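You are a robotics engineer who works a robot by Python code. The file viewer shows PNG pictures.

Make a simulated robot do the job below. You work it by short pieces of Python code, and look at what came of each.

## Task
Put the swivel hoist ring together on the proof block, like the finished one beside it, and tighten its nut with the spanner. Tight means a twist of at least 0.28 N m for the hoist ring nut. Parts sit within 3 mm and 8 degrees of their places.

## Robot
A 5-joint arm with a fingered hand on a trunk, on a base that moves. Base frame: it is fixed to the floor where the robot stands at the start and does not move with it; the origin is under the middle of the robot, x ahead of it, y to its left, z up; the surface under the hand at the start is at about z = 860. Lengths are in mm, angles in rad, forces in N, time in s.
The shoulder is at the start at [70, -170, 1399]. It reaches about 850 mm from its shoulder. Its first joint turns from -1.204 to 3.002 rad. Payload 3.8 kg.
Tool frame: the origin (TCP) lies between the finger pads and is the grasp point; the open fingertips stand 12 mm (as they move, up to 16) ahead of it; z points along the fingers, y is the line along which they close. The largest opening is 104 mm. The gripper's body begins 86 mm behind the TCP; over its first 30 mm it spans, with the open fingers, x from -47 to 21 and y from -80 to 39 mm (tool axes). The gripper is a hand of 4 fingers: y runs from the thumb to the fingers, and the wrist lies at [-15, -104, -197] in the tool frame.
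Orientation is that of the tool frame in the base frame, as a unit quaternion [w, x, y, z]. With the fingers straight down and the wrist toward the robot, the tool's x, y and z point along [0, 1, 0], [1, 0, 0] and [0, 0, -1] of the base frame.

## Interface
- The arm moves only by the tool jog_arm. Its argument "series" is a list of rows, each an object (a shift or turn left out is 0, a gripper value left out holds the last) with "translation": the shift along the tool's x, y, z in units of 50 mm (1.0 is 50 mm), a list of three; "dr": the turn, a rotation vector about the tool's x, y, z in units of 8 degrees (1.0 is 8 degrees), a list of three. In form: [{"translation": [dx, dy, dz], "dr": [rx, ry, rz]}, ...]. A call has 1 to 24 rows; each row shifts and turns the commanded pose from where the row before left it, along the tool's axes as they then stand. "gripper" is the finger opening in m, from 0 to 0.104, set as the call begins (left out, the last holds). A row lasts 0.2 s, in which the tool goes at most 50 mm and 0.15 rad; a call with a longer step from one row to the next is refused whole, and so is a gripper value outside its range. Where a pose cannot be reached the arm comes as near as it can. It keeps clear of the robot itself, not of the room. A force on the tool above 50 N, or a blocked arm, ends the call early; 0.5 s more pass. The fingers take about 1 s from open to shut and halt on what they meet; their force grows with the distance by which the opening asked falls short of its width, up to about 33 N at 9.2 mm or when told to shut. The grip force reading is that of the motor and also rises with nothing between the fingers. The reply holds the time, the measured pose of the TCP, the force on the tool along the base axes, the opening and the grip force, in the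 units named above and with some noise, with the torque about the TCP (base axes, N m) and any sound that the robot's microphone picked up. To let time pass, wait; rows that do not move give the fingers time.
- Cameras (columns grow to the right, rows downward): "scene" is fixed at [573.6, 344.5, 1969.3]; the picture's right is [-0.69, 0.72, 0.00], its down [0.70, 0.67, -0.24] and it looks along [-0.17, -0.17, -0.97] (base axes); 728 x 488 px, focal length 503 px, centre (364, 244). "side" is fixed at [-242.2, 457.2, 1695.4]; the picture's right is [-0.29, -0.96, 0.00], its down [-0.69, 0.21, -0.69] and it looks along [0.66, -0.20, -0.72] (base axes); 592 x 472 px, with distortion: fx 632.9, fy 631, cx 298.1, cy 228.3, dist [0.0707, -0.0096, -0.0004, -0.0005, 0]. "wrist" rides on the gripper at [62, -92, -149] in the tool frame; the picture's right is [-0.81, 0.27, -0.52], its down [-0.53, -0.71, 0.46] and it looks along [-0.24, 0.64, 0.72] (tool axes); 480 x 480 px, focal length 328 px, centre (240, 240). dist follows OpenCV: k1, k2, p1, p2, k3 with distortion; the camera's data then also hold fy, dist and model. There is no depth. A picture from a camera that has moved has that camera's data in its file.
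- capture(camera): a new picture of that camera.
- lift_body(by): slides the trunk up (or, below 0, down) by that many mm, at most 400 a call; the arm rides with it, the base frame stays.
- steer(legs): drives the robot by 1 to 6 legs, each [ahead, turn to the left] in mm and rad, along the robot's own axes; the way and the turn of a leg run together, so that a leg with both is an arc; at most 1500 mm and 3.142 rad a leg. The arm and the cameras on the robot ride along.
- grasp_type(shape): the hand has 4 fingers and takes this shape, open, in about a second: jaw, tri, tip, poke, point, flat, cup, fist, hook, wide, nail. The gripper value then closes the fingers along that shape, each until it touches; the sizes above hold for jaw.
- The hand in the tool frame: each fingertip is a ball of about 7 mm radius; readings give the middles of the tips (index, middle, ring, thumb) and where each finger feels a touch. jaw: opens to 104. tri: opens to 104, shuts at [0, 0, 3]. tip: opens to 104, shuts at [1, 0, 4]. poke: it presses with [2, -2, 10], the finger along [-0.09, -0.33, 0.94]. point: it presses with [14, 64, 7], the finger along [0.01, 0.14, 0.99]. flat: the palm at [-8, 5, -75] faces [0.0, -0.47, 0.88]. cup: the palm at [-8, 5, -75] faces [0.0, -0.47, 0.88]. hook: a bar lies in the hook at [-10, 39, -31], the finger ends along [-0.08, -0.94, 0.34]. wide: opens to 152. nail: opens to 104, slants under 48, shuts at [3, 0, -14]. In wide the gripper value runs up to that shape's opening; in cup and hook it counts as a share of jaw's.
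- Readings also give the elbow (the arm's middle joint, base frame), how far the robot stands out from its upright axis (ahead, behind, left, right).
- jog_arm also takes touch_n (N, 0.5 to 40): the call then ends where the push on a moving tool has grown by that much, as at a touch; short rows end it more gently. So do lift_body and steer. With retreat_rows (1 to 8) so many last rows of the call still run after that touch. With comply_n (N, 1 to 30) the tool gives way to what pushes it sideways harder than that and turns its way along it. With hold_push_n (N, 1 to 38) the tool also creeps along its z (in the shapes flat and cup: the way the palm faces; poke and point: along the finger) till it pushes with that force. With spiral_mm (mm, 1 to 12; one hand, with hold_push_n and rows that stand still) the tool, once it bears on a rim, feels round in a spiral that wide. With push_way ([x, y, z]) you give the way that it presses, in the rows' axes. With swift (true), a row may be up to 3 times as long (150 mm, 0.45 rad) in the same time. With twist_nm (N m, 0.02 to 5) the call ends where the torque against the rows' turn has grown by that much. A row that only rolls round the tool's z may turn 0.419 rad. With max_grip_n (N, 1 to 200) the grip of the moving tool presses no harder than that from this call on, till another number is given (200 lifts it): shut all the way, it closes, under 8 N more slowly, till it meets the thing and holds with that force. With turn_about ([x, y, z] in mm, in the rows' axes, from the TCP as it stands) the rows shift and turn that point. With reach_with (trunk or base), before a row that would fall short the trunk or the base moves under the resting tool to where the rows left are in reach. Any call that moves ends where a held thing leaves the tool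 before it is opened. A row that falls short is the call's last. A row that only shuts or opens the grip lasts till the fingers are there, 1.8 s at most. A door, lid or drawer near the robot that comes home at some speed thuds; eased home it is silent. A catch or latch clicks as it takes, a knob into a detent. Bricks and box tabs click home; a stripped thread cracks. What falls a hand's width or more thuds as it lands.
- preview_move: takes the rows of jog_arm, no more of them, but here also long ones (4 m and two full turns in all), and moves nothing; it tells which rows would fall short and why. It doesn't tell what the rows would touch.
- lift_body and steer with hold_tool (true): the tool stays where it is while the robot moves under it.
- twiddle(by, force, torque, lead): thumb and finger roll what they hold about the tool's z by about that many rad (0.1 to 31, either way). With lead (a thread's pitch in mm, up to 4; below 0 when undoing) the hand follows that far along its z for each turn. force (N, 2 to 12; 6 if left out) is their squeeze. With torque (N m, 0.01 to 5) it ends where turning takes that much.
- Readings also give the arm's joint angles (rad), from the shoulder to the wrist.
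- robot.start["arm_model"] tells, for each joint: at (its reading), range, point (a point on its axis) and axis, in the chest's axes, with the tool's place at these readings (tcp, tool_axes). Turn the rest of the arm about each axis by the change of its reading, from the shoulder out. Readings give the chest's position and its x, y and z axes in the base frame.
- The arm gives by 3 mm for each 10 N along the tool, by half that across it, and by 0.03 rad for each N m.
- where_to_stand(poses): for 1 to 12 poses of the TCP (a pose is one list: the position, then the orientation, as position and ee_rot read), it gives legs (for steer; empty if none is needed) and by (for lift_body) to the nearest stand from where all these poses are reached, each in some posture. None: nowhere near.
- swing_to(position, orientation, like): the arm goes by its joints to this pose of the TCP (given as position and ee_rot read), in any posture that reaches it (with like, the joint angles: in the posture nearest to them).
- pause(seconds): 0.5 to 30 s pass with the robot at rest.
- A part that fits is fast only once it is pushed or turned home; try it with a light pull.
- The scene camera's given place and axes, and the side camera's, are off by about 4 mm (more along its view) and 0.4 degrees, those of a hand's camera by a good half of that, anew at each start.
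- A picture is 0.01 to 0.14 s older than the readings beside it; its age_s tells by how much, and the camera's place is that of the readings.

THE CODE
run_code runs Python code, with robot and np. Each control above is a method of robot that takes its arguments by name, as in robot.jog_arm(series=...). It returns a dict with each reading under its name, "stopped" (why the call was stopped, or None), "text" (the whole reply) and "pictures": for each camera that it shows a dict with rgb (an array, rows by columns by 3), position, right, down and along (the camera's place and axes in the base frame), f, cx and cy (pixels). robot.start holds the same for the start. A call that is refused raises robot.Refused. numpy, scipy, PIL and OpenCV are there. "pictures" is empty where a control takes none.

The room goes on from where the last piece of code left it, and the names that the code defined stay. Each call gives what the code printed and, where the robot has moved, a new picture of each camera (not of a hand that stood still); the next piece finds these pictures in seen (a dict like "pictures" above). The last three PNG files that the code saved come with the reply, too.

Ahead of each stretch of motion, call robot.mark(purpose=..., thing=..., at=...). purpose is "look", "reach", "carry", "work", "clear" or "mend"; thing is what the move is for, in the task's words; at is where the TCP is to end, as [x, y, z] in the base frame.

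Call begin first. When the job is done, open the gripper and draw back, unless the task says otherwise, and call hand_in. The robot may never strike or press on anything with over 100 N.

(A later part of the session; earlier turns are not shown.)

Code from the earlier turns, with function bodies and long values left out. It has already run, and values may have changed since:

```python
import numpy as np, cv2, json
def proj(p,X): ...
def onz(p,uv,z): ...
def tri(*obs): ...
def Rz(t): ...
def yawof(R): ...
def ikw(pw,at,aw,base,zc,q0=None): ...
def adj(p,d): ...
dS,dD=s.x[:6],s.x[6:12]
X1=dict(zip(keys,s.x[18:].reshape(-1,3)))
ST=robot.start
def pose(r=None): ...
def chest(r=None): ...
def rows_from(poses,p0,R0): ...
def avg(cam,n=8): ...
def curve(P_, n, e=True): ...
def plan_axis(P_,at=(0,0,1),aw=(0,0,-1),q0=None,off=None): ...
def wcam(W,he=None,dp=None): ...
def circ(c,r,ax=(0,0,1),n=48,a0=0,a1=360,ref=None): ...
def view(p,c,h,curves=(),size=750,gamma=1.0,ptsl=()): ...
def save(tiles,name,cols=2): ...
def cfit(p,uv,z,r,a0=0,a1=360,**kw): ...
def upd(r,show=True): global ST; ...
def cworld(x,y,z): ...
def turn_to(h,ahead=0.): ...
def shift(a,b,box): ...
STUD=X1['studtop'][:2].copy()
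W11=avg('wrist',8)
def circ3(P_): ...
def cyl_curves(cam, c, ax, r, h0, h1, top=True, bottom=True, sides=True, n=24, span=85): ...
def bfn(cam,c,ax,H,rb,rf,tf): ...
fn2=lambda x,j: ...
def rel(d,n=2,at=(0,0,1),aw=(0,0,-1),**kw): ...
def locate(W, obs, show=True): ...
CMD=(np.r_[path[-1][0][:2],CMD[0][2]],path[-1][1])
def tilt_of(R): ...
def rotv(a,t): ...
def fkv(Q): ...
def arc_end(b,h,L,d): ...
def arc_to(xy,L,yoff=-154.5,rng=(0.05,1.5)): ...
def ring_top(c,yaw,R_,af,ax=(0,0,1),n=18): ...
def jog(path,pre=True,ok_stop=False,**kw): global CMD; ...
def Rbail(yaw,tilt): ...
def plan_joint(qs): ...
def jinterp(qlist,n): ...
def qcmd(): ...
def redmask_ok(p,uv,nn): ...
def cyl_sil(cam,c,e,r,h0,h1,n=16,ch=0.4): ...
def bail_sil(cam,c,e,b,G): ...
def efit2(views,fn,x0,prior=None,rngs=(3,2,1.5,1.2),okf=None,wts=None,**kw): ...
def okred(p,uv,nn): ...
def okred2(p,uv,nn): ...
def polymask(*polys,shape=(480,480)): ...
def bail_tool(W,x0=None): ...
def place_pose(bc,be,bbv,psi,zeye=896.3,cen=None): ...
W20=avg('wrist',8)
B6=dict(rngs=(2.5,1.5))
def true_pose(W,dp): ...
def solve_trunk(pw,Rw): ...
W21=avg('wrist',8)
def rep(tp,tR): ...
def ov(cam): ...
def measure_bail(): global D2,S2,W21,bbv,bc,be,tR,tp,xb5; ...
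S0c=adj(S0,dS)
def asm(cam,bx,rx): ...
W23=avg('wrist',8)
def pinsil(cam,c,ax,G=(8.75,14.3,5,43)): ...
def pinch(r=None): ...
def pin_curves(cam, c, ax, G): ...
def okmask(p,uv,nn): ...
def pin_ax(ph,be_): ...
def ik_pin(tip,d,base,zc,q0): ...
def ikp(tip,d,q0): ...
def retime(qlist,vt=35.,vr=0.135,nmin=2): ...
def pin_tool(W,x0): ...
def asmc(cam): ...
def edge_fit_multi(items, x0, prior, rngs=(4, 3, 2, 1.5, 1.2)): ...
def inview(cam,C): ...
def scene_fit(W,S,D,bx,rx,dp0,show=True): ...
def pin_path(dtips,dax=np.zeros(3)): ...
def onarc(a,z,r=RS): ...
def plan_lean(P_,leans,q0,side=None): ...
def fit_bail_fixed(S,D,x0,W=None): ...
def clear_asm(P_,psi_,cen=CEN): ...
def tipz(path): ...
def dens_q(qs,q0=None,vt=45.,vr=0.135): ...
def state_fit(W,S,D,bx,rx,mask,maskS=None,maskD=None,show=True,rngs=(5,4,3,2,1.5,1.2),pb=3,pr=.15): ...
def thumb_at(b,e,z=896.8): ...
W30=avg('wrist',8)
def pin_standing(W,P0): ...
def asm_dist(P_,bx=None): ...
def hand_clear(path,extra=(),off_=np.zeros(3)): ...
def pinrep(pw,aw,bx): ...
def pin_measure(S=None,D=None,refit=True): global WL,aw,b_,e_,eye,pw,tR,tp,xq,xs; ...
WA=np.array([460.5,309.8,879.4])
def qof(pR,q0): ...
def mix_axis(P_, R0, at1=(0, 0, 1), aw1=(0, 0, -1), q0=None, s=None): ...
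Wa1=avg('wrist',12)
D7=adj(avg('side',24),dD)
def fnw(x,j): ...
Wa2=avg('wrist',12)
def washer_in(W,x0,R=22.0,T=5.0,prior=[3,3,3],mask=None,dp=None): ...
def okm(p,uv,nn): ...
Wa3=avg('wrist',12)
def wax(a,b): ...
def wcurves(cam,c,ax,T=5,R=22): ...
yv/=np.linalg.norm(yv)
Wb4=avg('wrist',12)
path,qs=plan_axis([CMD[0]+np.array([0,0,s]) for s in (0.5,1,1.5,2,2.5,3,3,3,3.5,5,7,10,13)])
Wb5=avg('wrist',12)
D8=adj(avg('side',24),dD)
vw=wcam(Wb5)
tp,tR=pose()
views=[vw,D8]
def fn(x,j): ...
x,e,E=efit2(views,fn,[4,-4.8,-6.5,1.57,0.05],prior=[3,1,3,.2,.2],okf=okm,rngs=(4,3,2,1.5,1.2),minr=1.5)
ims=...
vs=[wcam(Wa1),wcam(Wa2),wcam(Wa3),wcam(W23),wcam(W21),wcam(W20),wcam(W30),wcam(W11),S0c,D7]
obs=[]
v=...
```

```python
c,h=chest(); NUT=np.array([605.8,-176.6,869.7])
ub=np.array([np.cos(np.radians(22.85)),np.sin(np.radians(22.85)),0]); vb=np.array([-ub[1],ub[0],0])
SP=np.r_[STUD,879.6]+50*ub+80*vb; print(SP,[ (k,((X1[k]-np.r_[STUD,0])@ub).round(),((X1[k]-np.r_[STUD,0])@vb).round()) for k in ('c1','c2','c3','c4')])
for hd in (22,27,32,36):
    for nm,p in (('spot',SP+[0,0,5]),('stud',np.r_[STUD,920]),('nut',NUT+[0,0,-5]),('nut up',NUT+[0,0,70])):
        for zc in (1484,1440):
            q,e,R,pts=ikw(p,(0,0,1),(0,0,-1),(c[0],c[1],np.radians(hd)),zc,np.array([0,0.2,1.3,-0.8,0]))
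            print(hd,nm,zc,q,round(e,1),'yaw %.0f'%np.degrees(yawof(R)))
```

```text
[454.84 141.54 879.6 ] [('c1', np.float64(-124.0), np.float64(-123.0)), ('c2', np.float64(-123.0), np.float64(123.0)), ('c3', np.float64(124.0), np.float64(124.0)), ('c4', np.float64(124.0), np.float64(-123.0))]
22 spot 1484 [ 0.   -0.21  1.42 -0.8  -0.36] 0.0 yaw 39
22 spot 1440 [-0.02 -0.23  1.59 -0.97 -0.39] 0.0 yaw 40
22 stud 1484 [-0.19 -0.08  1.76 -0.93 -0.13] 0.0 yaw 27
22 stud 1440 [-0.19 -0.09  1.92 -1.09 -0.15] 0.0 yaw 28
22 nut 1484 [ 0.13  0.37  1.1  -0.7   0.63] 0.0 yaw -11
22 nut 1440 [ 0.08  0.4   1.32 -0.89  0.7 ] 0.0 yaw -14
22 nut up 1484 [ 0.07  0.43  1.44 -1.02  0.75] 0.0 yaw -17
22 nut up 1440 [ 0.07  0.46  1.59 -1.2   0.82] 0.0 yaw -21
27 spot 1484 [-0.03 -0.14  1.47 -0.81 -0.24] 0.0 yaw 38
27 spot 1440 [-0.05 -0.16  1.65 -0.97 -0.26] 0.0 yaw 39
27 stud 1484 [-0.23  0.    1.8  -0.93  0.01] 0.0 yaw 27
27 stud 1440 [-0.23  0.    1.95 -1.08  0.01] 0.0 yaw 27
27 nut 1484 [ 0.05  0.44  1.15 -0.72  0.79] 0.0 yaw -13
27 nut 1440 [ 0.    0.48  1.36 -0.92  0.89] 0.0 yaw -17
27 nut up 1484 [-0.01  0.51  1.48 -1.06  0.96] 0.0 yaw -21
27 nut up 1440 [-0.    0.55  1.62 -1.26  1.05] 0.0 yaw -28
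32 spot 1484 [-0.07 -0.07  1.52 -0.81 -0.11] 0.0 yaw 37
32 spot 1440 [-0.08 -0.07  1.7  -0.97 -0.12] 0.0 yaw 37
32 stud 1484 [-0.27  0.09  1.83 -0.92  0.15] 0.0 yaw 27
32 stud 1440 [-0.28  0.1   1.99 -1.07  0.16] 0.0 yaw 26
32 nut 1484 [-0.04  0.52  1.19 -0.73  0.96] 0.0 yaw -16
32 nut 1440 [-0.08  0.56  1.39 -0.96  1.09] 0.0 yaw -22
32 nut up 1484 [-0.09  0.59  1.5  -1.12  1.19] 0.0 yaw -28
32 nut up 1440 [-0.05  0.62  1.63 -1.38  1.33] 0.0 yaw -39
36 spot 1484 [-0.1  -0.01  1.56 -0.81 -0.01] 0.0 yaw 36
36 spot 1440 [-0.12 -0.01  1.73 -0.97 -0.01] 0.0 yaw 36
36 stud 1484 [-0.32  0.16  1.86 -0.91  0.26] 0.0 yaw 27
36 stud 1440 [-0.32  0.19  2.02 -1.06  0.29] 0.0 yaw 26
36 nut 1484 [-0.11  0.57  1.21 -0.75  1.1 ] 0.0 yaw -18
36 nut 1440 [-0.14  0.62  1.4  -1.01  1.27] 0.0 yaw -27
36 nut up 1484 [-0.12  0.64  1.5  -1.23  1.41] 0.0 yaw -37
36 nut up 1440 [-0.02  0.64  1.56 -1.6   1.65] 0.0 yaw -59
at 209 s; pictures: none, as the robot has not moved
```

```python
RP=np.r_[STUD,879.6]+35*ub+80*vb
robot.mark(purpose='mend',thing='washer',at=[float(RP[0]),float(RP[1]),895.0])
pc=Rz(np.radians(27)).T@(RP-np.r_[c[:2],0]); print(pc)
pe=cworld(pc[0]+8,-120,938)
path,qs=plan_axis(curve([CMD[0],CMD[0]+[0,0,32],pe],6)); print(np.round(qs,2))
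r=jog(path)
W_=avg('wrist',8); print(shift(Wb5,W_,(203,272,250,296)))
r=turn_to(np.radians(27))
Wb6=avg('wrist',12); print(shift(Wb5,Wb6,(203,272,250,296)))
```

```text
[451.66 -78.6  879.6 ]
[[ 0.1  -0.    1.45 -0.9  -0.01]
 [ 0.07 -0.01  1.52 -0.95 -0.02]
 [ 0.03 -0.03  1.6  -0.98 -0.05]
 [-0.02 -0.05  1.66 -1.   -0.08]
 [-0.05 -0.06  1.7  -1.   -0.11]
 [-0.08 -0.08  1.73 -1.01 -0.13]]
clock: 210.5 | position: [392.8, 276.6, 939.0] | force: [0.0, 0.3, -0.4] | ft_torque: [0.0, -0.01, 0.0] | grip_width: 6.6 | gripper_force: 8.1 | fingertips: [[1.6, 4.7, 2.5], [-8.0, -1.2, -58.5], [-24.8, -3.7, -65.6], [-0.1, -10.6, 3.3]] | touch: [[1.1, -0.1, 2.9], -, -, [0.9, -5.0, 2.7]] | joint angles: [-0.07, -0.075, 0.0, 1.724, 0.0, -1.021, -0.115]
   cmd [390.18 275.84 938.  ] fk [391.24 277.43 938.67] yaw 55.1
[1.04 0.6 ]
clock: 212.2 | position: [470.6, 100.0, 938.6] | force: [-0.5, -0.7, -0.8] | ft_torque: [-0.01, -0.03, 0.0] | grip_width: 6.4 | gripper_force: 8.1 | fingertips: [[1.6, 4.7, 2.5], [-8.0, -1.2, -58.5], [-24.8, -3.7, -65.6], [0.7, -9.6, 2.0]] | touch: [[1.0, 0.2, 2.9], -, -, [1.1, -5.2, 2.8]] | joint angles: [-0.066, -0.075, 0.0, 1.723, 0.0, -1.021, -0.115]
   chest [   2.9    1.1 1482.4] heading 26.67 cmd [467.61 100.17 937.9 ] fk [470.96 102.12 939.75]
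[-1.26 -1.02]
at 212 s; pictures: scene, wrist, side
```

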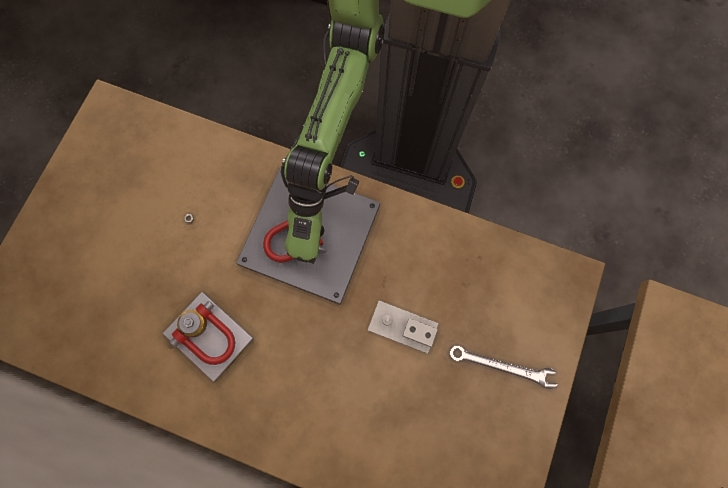

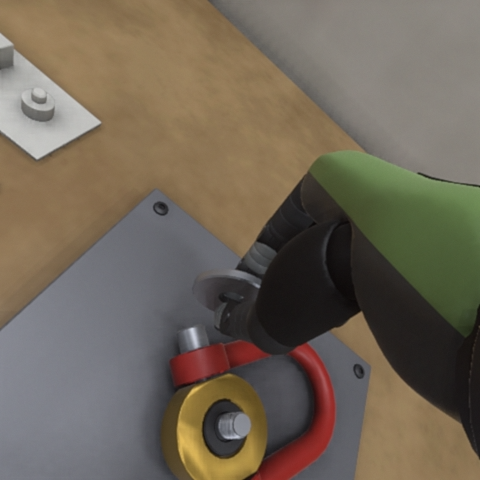

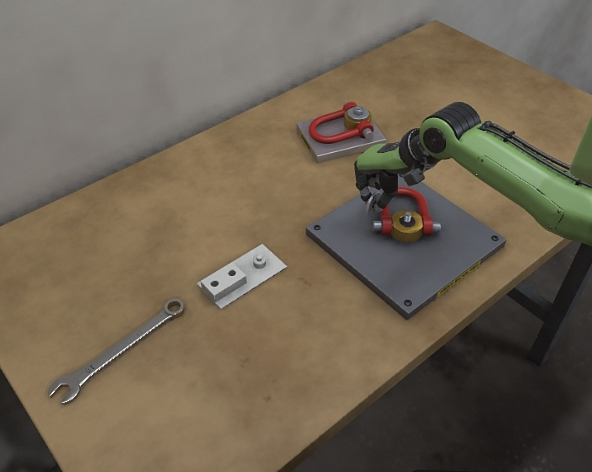

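```python
al=np.radians(25); yw=np.radians(37); aw1=np.array([-np.sin(al)*np.cos(yw),-np.sin(al)*np.sin(yw),-np.cos(al)])
rim_t=np.array([5.4,-0.6,17.1]); off=np.array([2.5,1.0,1.5])
pt=RP+[0,0,20]
for i in range(3):
    pth,qs=plan_axis([pt],aw=aw1,q0=qcmd()); pt=RP+[0,0,4]-pth[0][1]@rim_t-off
print(pt,pth[0][1],qs)
P_=curve([CMD[0],np.r_[pt[:2]+[4,0],940],pt],7)
path,qs=mix_axis(P_,CMD[1],aw1=aw1)
ex=[(np.array([5.4+22*np.cos(a),-2.6,-4.9+22*np.sin(a)]),2) for a in np.radians(np.arange(0,360,30))]
print(hand_clear(path,ex,off)); print([round(np.linalg.norm(r['dr'])*0.1396,3) for r in rows_from(path,*CMD)])
r=jog(path)
path,qs=plan_axis([CMD[0]-np.array([0,0,s]) for s in (1.5,3,4,5,6,7,8)],aw=aw1)
r=jog(path,touch_n=1.5,ok_stop=True); print(r['stopped'])
Wb7=avg('wrist',12); D8=adj(avg('side',24),dD); v=wcam(Wb7)
print(pose()[0]+pose()[1]@rim_t)
save([view(v,(230,305),90,[],size=700,gamma=0.8),view(D8,proj(D8,RP+[0,0,18])[0],36,[],size=700)],'a.png',cols=2)
```

```text
[448.48 135.67 896.99] [[-0.71  0.62 -0.34]
 [ 0.7   0.66 -0.25]
 [ 0.07 -0.42 -0.91]] [array([ 0.23, -0.13,  1.29, -1.34, -0.3 ])]
[20, 24, 29, 27, 17, 9, 3]
[np.float64(0.073), np.float64(0.08), np.float64(0.081), np.float64(0.076), np.float64(0.069), np.float64(0.065), np.float64(0.063)]
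clock: 214.6 | position: [450.8, 136.3, 898.9] | force: [0.5, 0.2, -0.6] | ft_torque: [-0.06, 0.0, 0.03] | grip_width: 6.4 | gripper_force: 8.2 | fingertips: [[1.6, 4.7, 2.5], [-8.0, -1.2, -58.5], [-24.8, -3.7, -65.6], [0.7, -9.6, 2.0]] | touch: [[1.3, 0.1, 1.9], -, -, [0.8, -4.6, 3.4]] | joint angles: [0.237, -0.129, 0.0, 1.283, 0.0, -1.34, -0.286]
   cmd [448.48 135.67 896.99] fk [450.11 137.06 897.72] yaw 46.4
clock: 216.4 | position: [451.4, 136.9, 893.6] | force: [-0.1, -0.8, 0.0] | ft_torque: [-0.01, 0.03, -0.04] | grip_width: 6.4 | gripper_force: 7.9 | fingertips: [[1.6, 4.7, 2.5], [-8.0, -1.2, -58.5], [-24.8, -3.7, -65.6], [0.7, -9.6, 2.0]] | touch: [[0.7, 0.4, 2.4], -, -, [0.0, -5.3, 2.8]] | joint angles: [0.244, -0.127, 0.0, 1.258, 0.0, -1.321, -0.284] | stopped in row 6: the force on the tool changed by as much as was asked; the commanded pose now lies on the row's line, as far along as the tool got
   cmd [448.48 135.67 893.3 ] fk [451.59 137.19 893.3 ] yaw 46.5
stopped in row 6: the force on the tool changed by as much as was asked; the commanded pose now lies on the row's line, as far along as the tool got
[441.34 135.97 878.77]
at 216 s; pictures: scene, wrist, side, a.png
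```

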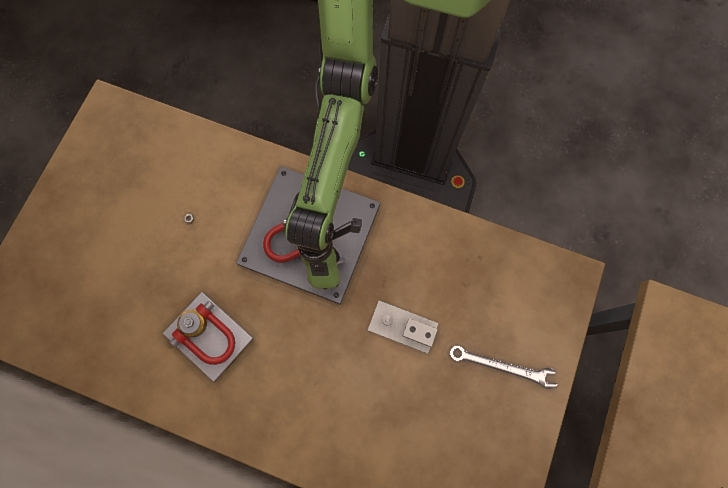

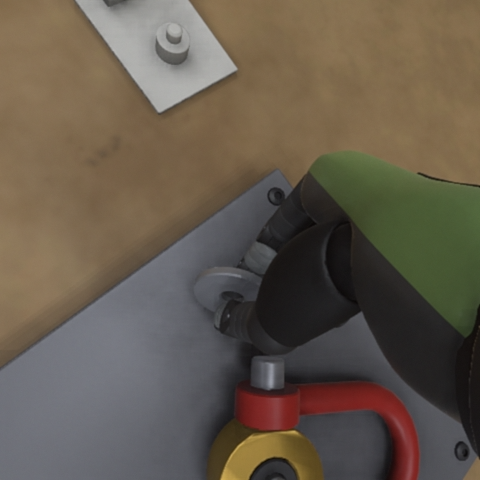

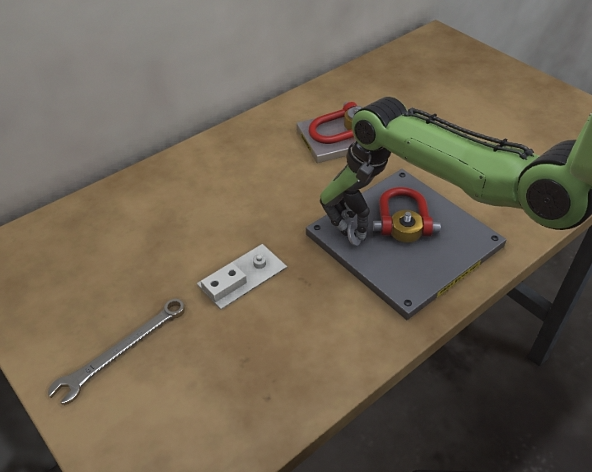

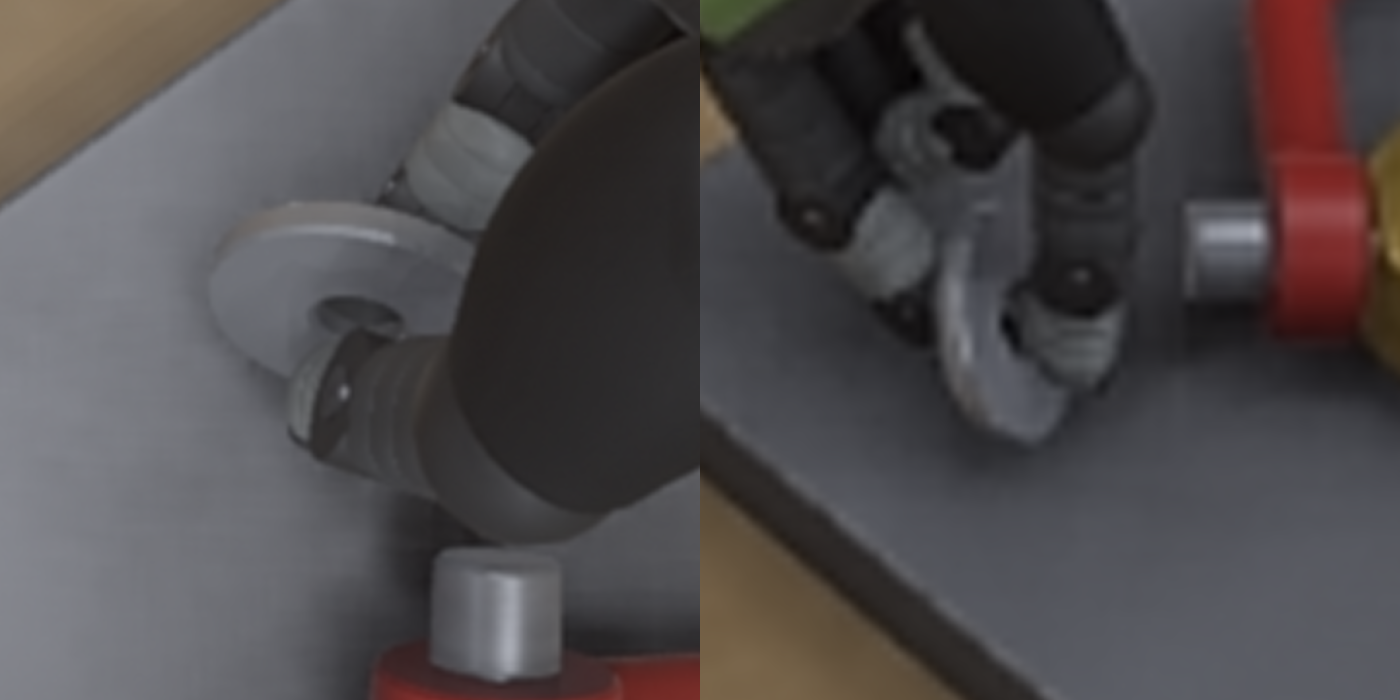

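```python
yv=np.array([np.cos(np.radians(44)),np.sin(np.radians(44)),0])
P_=[CMD[0]+yv*a+np.array([0,0,b]) for a,b in ((3,4.5),(6,8.5),(9,12),(12,15),(14,19),(15,25),(15,31))]
path,qs=mix_axis(P_,CMD[1],s=[0.2,0.4,0.58,0.74,0.88,0.96,1.0])
print([round(np.linalg.norm(r['dr'])*0.1396,3) for r in rows_from(path,*CMD)])
r=jog(path,gripper=0.066)
Wb8=avg('wrist',12); D8=adj(avg('side',24),dD); v=wcam(Wb8)
save([view(v,(220,290),110,[],size=700,gamma=0.8),view(D8,proj(D8,RP+[10,10,18])[0],40,[],size=700)],'a.png',cols=2)
```

```text
[np.float64(0.088), np.float64(0.091), np.float64(0.083), np.float64(0.074), np.float64(0.064), np.float64(0.036), np.float64(0.018)]
clock: 218.2 | position: [461.1, 146.8, 924.4] | force: [-0.6, 0.6, -0.4] | ft_torque: [0.0, -0.01, -0.02] | grip_width: 64.6 | gripper_force: 0.1 | fingertips: [[0.5, 38.8, 3.9], [-9.2, -4.0, -46.7], [-24.6, -6.4, -55.4], [0.1, -41.1, 2.7]] | joint angles: [-0.016, -0.155, 0.0, 1.6, 0.0, -0.963, -0.251]
   cmd [459.27 146.09 924.3 ] fk [462.26 145.48 923.35] yaw 38.2
at 218 s; pictures: scene, wrist, side, a.png
```

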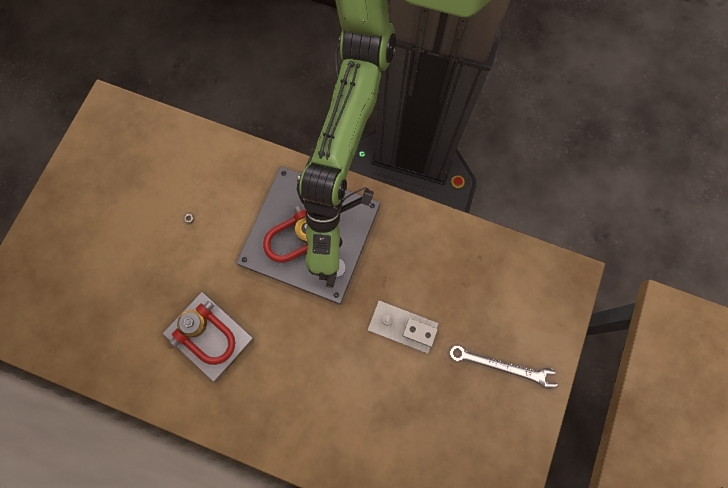

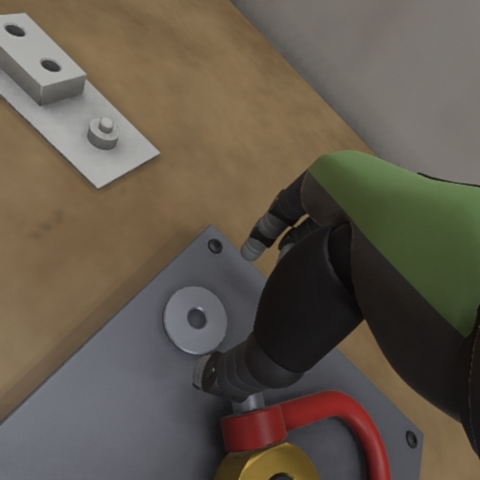

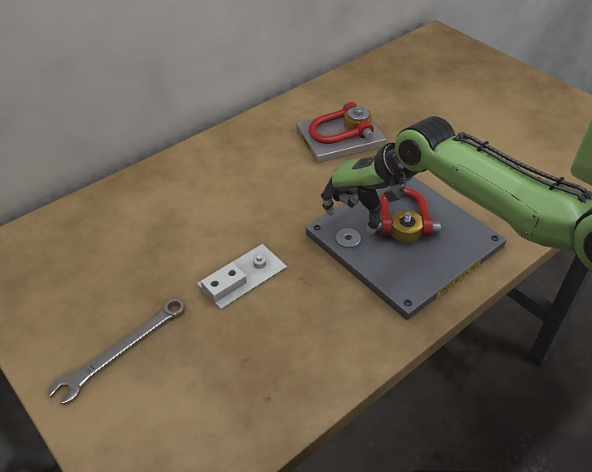

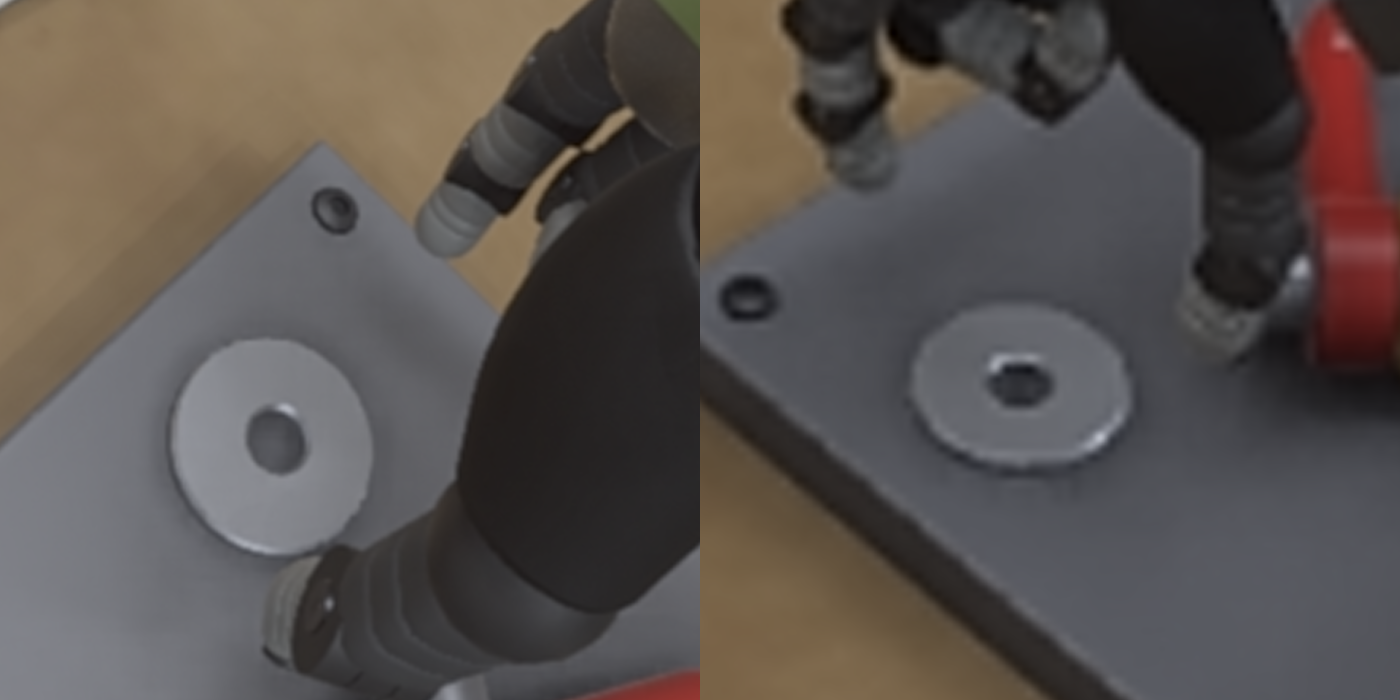

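```python
dp=locate(Wb8,[('b3',6.3,B6),('b4',6.3,B6)])
v=wcam(Wb8,dp=dp); v['mask']=polymask([(190,352),(215,348),(250,330),(252,300),(275,255),(330,220),(480,220),(480,480),(190,480)])
c0=onz(v,(196,318),883.6); print(c0)
fn=lambda y,j:[circ([y[0],y[1],883.6],y[2],n=48),circ([y[0],y[1],883.6],y[3],n=24)]
y,e,E=efit2([v,D8],fn,[c0[0],c0[1],21.7,6.8],rngs=(2.5,1.5,1.2),minr=1.5,okf=okm); print(y,e); WB=np.r_[y[:2],883.6]
im0=view(v,proj(v,WB)[0],50,fn(y,0),size=600,ptsl=E[0])
r=upd(robot.grasp_type(shape='nail')); print(r['text'])
Wn0=avg('wrist',12); D8=adj(avg('side',24),dD); v=wcam(Wn0)
save([im0,view(v,(220,300),130,[],size=600,gamma=0.7),view(D8,proj(D8,pose()[0])[0],50,[],size=600)],'a.png',cols=3)
```

```text
pose corr [ 0.9  -0.67 -0.46] [-0.05 -0.03  0.43] 3.094821728709703
[455.6  149.91 883.6 ]
[456.05 149.13  21.78   6.57] 0.3001855471529204
clock: 219.1 | position: [461.2, 146.8, 924.3] | force: [-0.1, 0.3, 0.2] | ft_torque: [-0.01, 0.02, -0.01] | grip_width: 97.7 | gripper_force: 0.1 | fingertips: [[0.0, 57.2, 2.9], [-9.2, -4.0, -46.7], [-24.6, -6.4, -55.4], [-0.3, -60.0, 1.8]] | joint angles: [-0.016, -0.155, 0.0, 1.6, 0.0, -0.965, -0.251]
clock: 219.1
position: [461.2, 146.8, 924.3]
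ee_rot: [-0.006, 0.437, 0.899, -0.002]
force: [-0.1, 0.3, 0.2]
ft_torque: [-0.01, 0.02, -0.01]
grip_width: 97.7
gripper_force: 0.1
shape: nail
fingertips: [[0.0, 57.2, 2.9], [-9.2, -4.0, -46.7], [-24.6, -6.4, -55.4], [-0.3, -60.0, 1.8]]
joint angles: [-0.016, -0.155, 0.0, 1.6, 0.0, -0.965, -0.251]
elbow: [142.5, -59.1, 1145.1]
trunk travel left (down, up): [-935.0, 5.0]
robot x, y, heading: [9.2, -1.1, 0.467]
stands out: [543.0, 272.0, 309.0, 309.0]
chest position: [3.0, 0.7, 1482.8]
chest axes: [[0.8932, 0.4497, 0.0], [-0.4497, 0.8932, 0.0001], [0.0001, -0.0001, 1.0]]
at 221 s; pictures: scene, wrist, side, a.png
```

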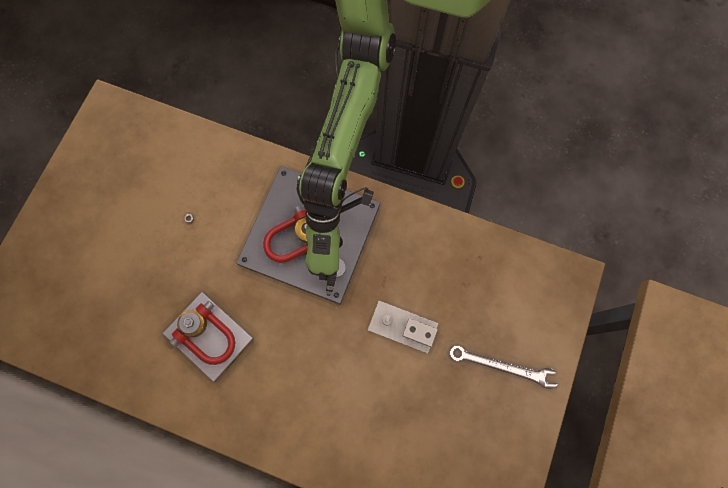

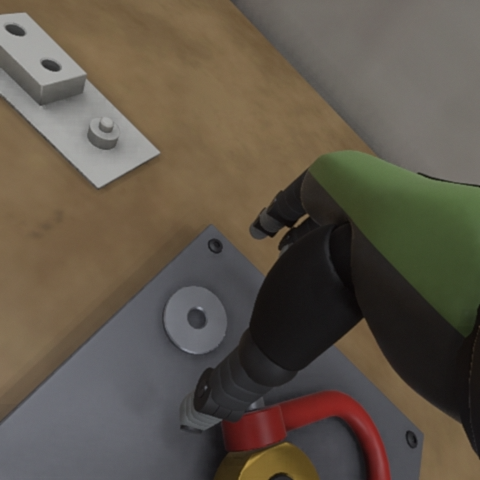

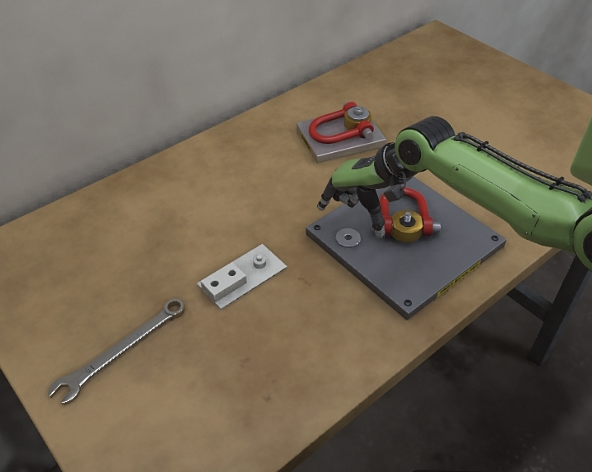

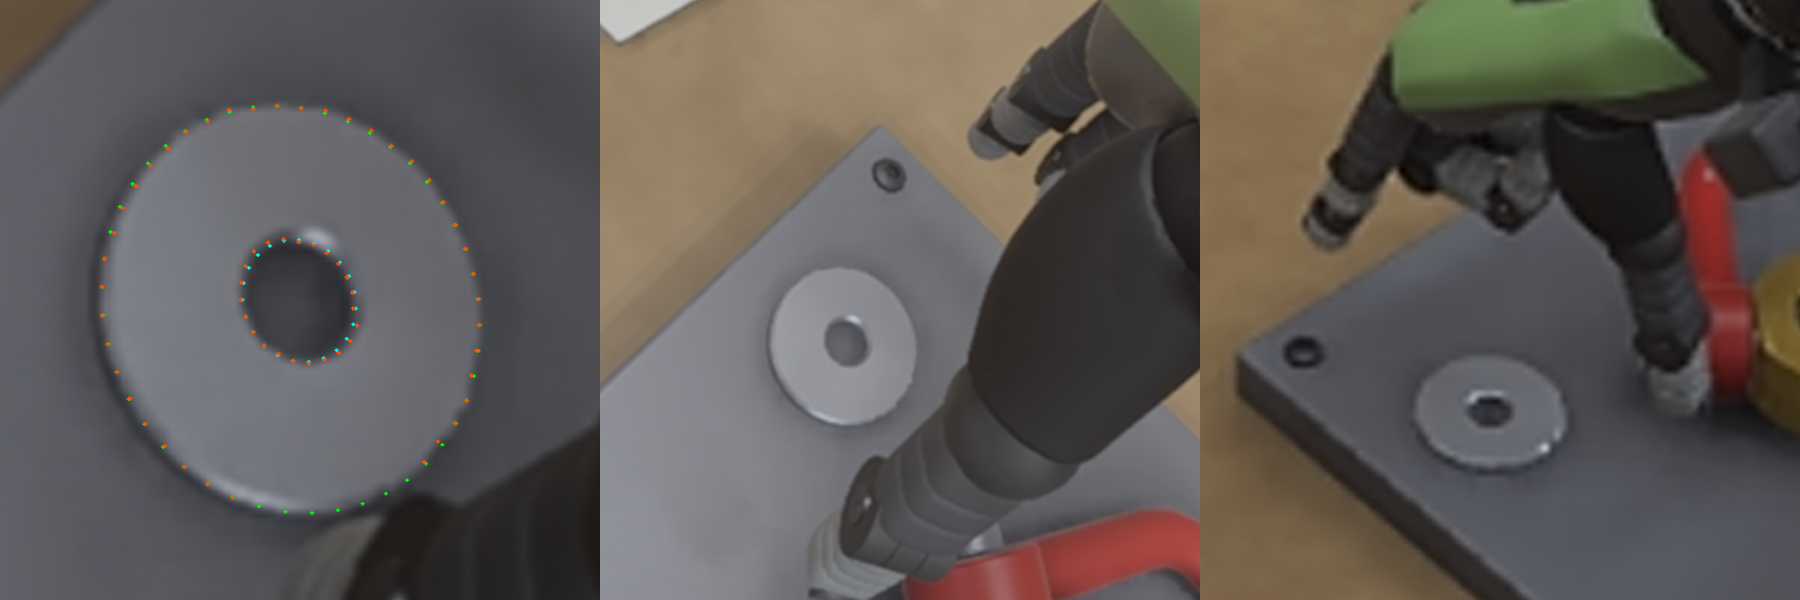

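```python
robot.mark(purpose='reach',thing='washer',at=[456.0,149.1,890.0])
cur=Wb8['tp']+dp[:3]; d=np.r_[WB[:2],902.]-cur; print(d)
path,qs=plan_axis(curve([CMD[0],CMD[0]+[d[0],d[1],-5],CMD[0]+d],5))
r=jog(path,gripper=0.052)
Wn1=avg('wrist',16); D8=adj(avg('side',24),dD); v=wcam(Wn1); tp,tR=pose()
tips=[tp+tR@np.array(ST['fingertips'][i]) for i in (0,3)]
save([view(v,(228,315),85,[circ(t_,7,t_-v['position'],n=20) for t_ in tips],size=900,gamma=0.6),view(D8,proj(D8,pose()[0]-[0,0,8])[0],32,[circ(t_,7,t_-D8['position'],n=20) for t_ in tips],size=900,gamma=0.8)],'a.png',cols=2)
```

```text
[ -5.94   3.   -21.94]
clock: 222.6 | position: [456.0, 149.8, 903.3] | force: [1.0, 0.2, 0.1] | ft_torque: [-0.01, -0.03, -0.03] | grip_width: 56.1 | gripper_force: 4.0 | fingertips: [[1.6, 30.9, -6.8], [-8.6, -3.4, -49.0], [-25.2, -7.4, -57.7], [-0.2, -29.0, -11.7]] | joint angles: [-0.017, -0.162, 0.0, 1.527, 0.0, -0.888, -0.262]
   cmd [453.33 149.09 902.37] fk [456.98 150.23 903.34] yaw 38.7
at 223 s; pictures: scene, wrist, side, a.png
```

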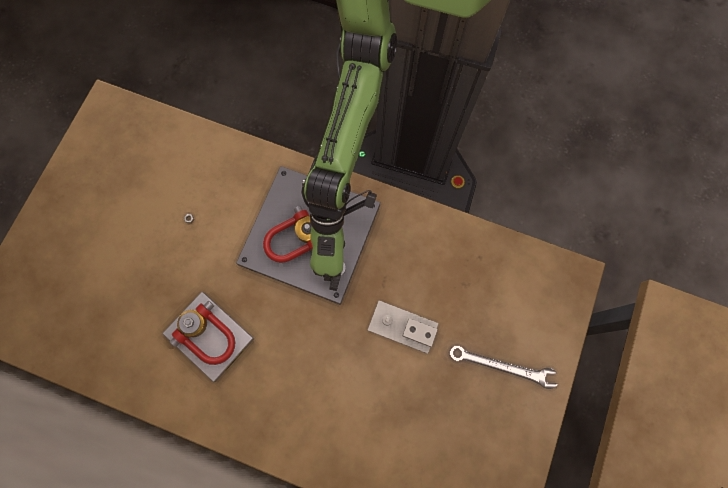

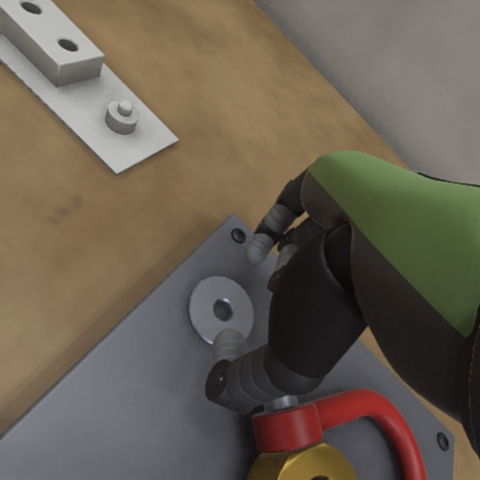

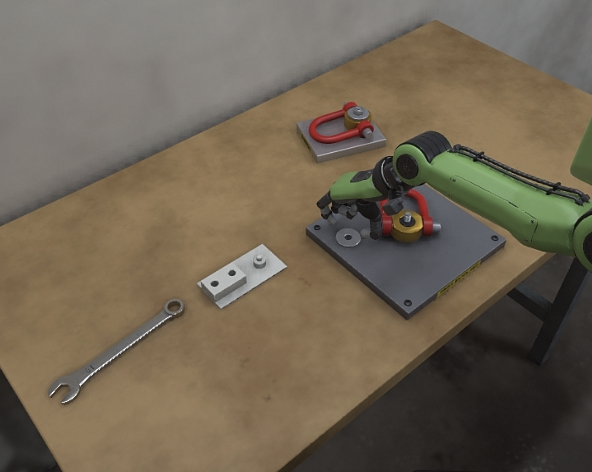

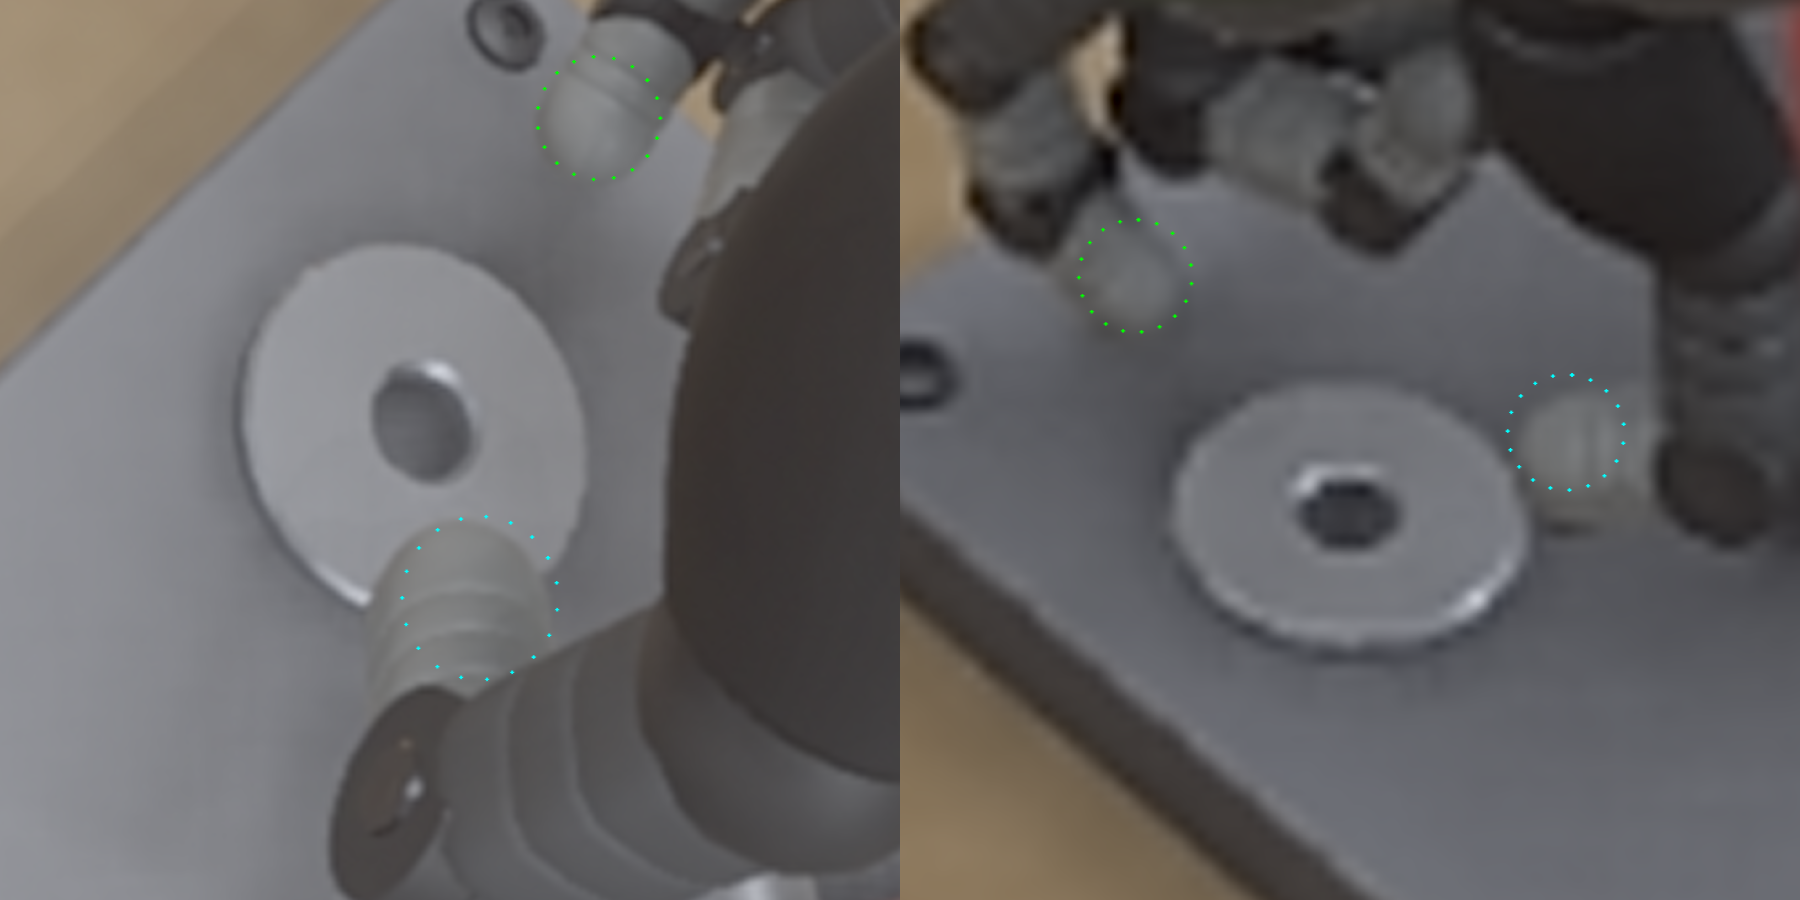

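```python
r=upd(robot.pause(seconds=0.6))
Wn1=avg('wrist',16); D8=adj(avg('side',32),dD); v=wcam(Wn1); tp,tR=pose()
tips=[tp+tR@np.array(ST['fingertips'][i]) for i in (0,3)]
save([view(v,(228,315),85,[circ(t_,7,t_-v['position'],n=20) for t_ in tips],size=900,gamma=0.6),view(D8,proj(D8,pose()[0]-[0,0,0])[0],32,[circ(t_,7,t_-D8['position'],n=20) for t_ in tips],size=900,gamma=0.7)],'a.png',cols=2)
```

```text
clock: 223.2 | position: [455.9, 149.6, 903.4] | force: [-0.3, -0.1, 1.0] | mean force: [-0.14, -0.01, -0.19] | ft_torque: [-0.02, 0.04, -0.01] | grip_width: 52.6 | gripper_force: 0.0 | fingertips: [[0.8, 30.8, -10.7], [-9.4, -3.8, -47.7], [-24.9, -7.2, -56.7], [-0.4, -31.9, -11.9]] | joint angles: [-0.017, -0.162, 0.0, 1.527, 0.0, -0.89, -0.262]
at 223 s; pictures: scene, wrist, side, a.png
```

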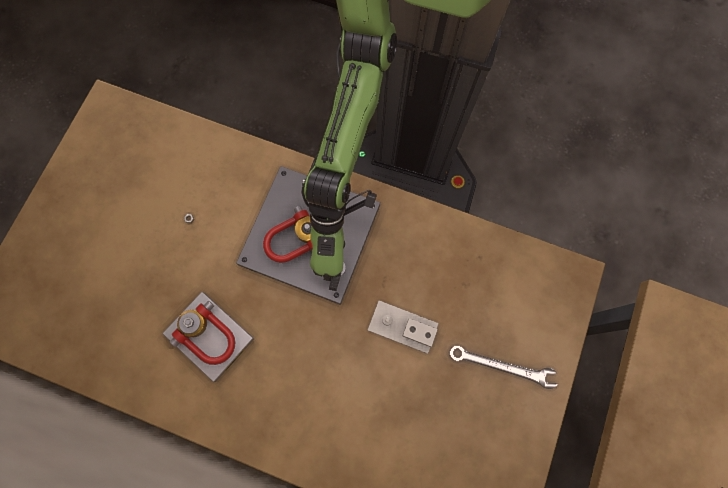

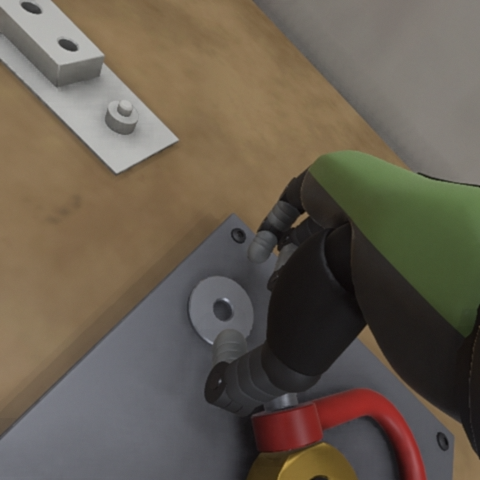

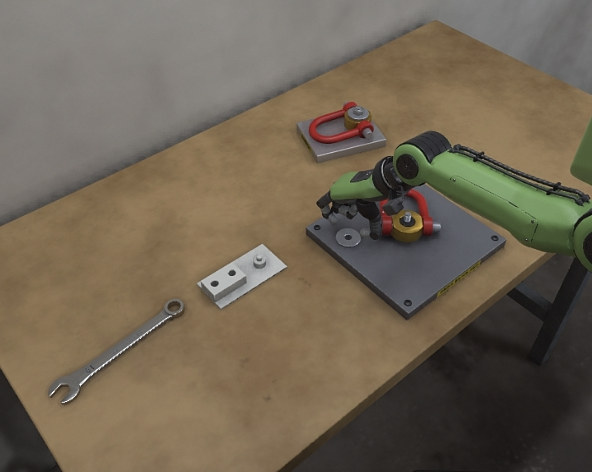

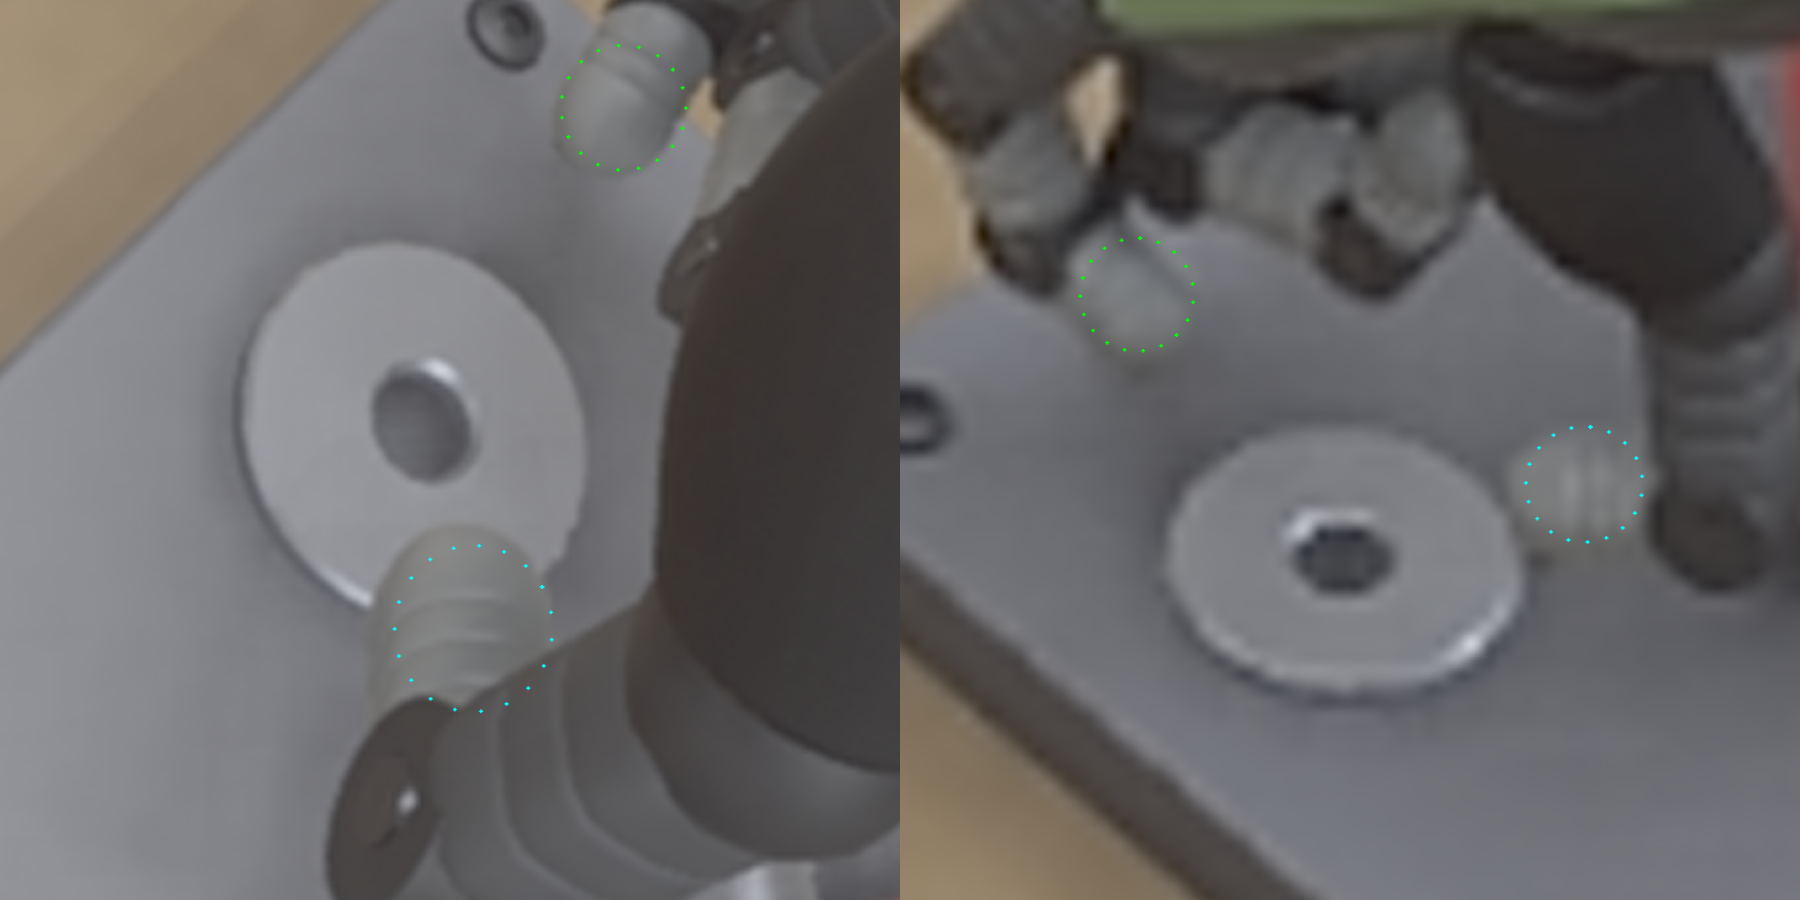

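```python
dp=locate(Wn1,[('b3',6.3,B6),('b4',6.3,B6)])
MN=polymask([(208,345),(215,332),(232,325),(248,330),(255,345),(268,335),(268,290),(285,260),(330,220),(480,220),(480,480),(200,480)])
v=wcam(Wn1,dp=dp); v['mask']=MN
y,e,E=efit2([v],fn,[WB[0],WB[1],21.7,6.6],rngs=(2.5,1.5,1.2),minr=1.5,okf=okm); print(y,e)
tp,tR=true_pose(Wn1,dp); wt=tR.T@(np.r_[y[:2],883.6]-tp); print('tool',wt)
d=np.r_[y[:2],0]-(tp+tR@np.array([0.3,-0.5,-5]))*[1,1,0]; print(d,tp)
path,qs=plan_axis([CMD[0]+d*f+[0,0,-s] for f,s in ((0.7,6),(1,14),(1,20),(1,23),(1,25),(1,26.5),(1,28),(1,29.5),(1,31))])
r=jog(path,touch_n=2.5,ok_stop=True); print(r['stopped'])
Wn2=avg('wrist',16); D8=adj(avg('side',32),dD); v=wcam(Wn2)
save([view(v,(240,310),75,[],size=900,gamma=0.6),view(D8,proj(D8,WB)[0],32,[],size=900,gamma=0.7)],'a.png',cols=2)
```

```text
pose corr [-0.13 -0.06 -0.92] [-0.05  0.15  0.47] 1.784705836097227
[456.17 148.93  21.91   6.51] 0.3538142432892605
tool [-0.86  0.08 18.87]
[ 0.92 -0.53  0.  ] [455.77 149.54 902.48]
clock: 225.5 | position: [457.5, 148.9, 877.2] | force: [0.0, -0.3, 1.0] | ft_torque: [0.02, 0.0, 0.03] | grip_width: 51.5 | gripper_force: 0.0 | fingertips: [[-0.2, 32.5, -10.8], [-8.7, -3.3, -47.2], [-25.1, -7.2, -54.5], [0.4, -33.6, -12.4]] | touch: [[3.3, 31.1, -3.1], -, -, -] | joint angles: [0.002, -0.15, 0.0, 1.414, 0.0, -0.796, -0.246] | stopped in row 8: the force on the tool changed by as much as was asked; the commanded pose now lies on the row's line, as far along as the tool got
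   cmd [454.25 148.56 876.85] fk [457.55 149.25 876.85] yaw 38.2
stopped in row 8: the force on the tool changed by as much as was asked; the commanded pose now lies on the row's line, as far along as the tool got
at 226 s; pictures: scene, wrist, side, a.png
```

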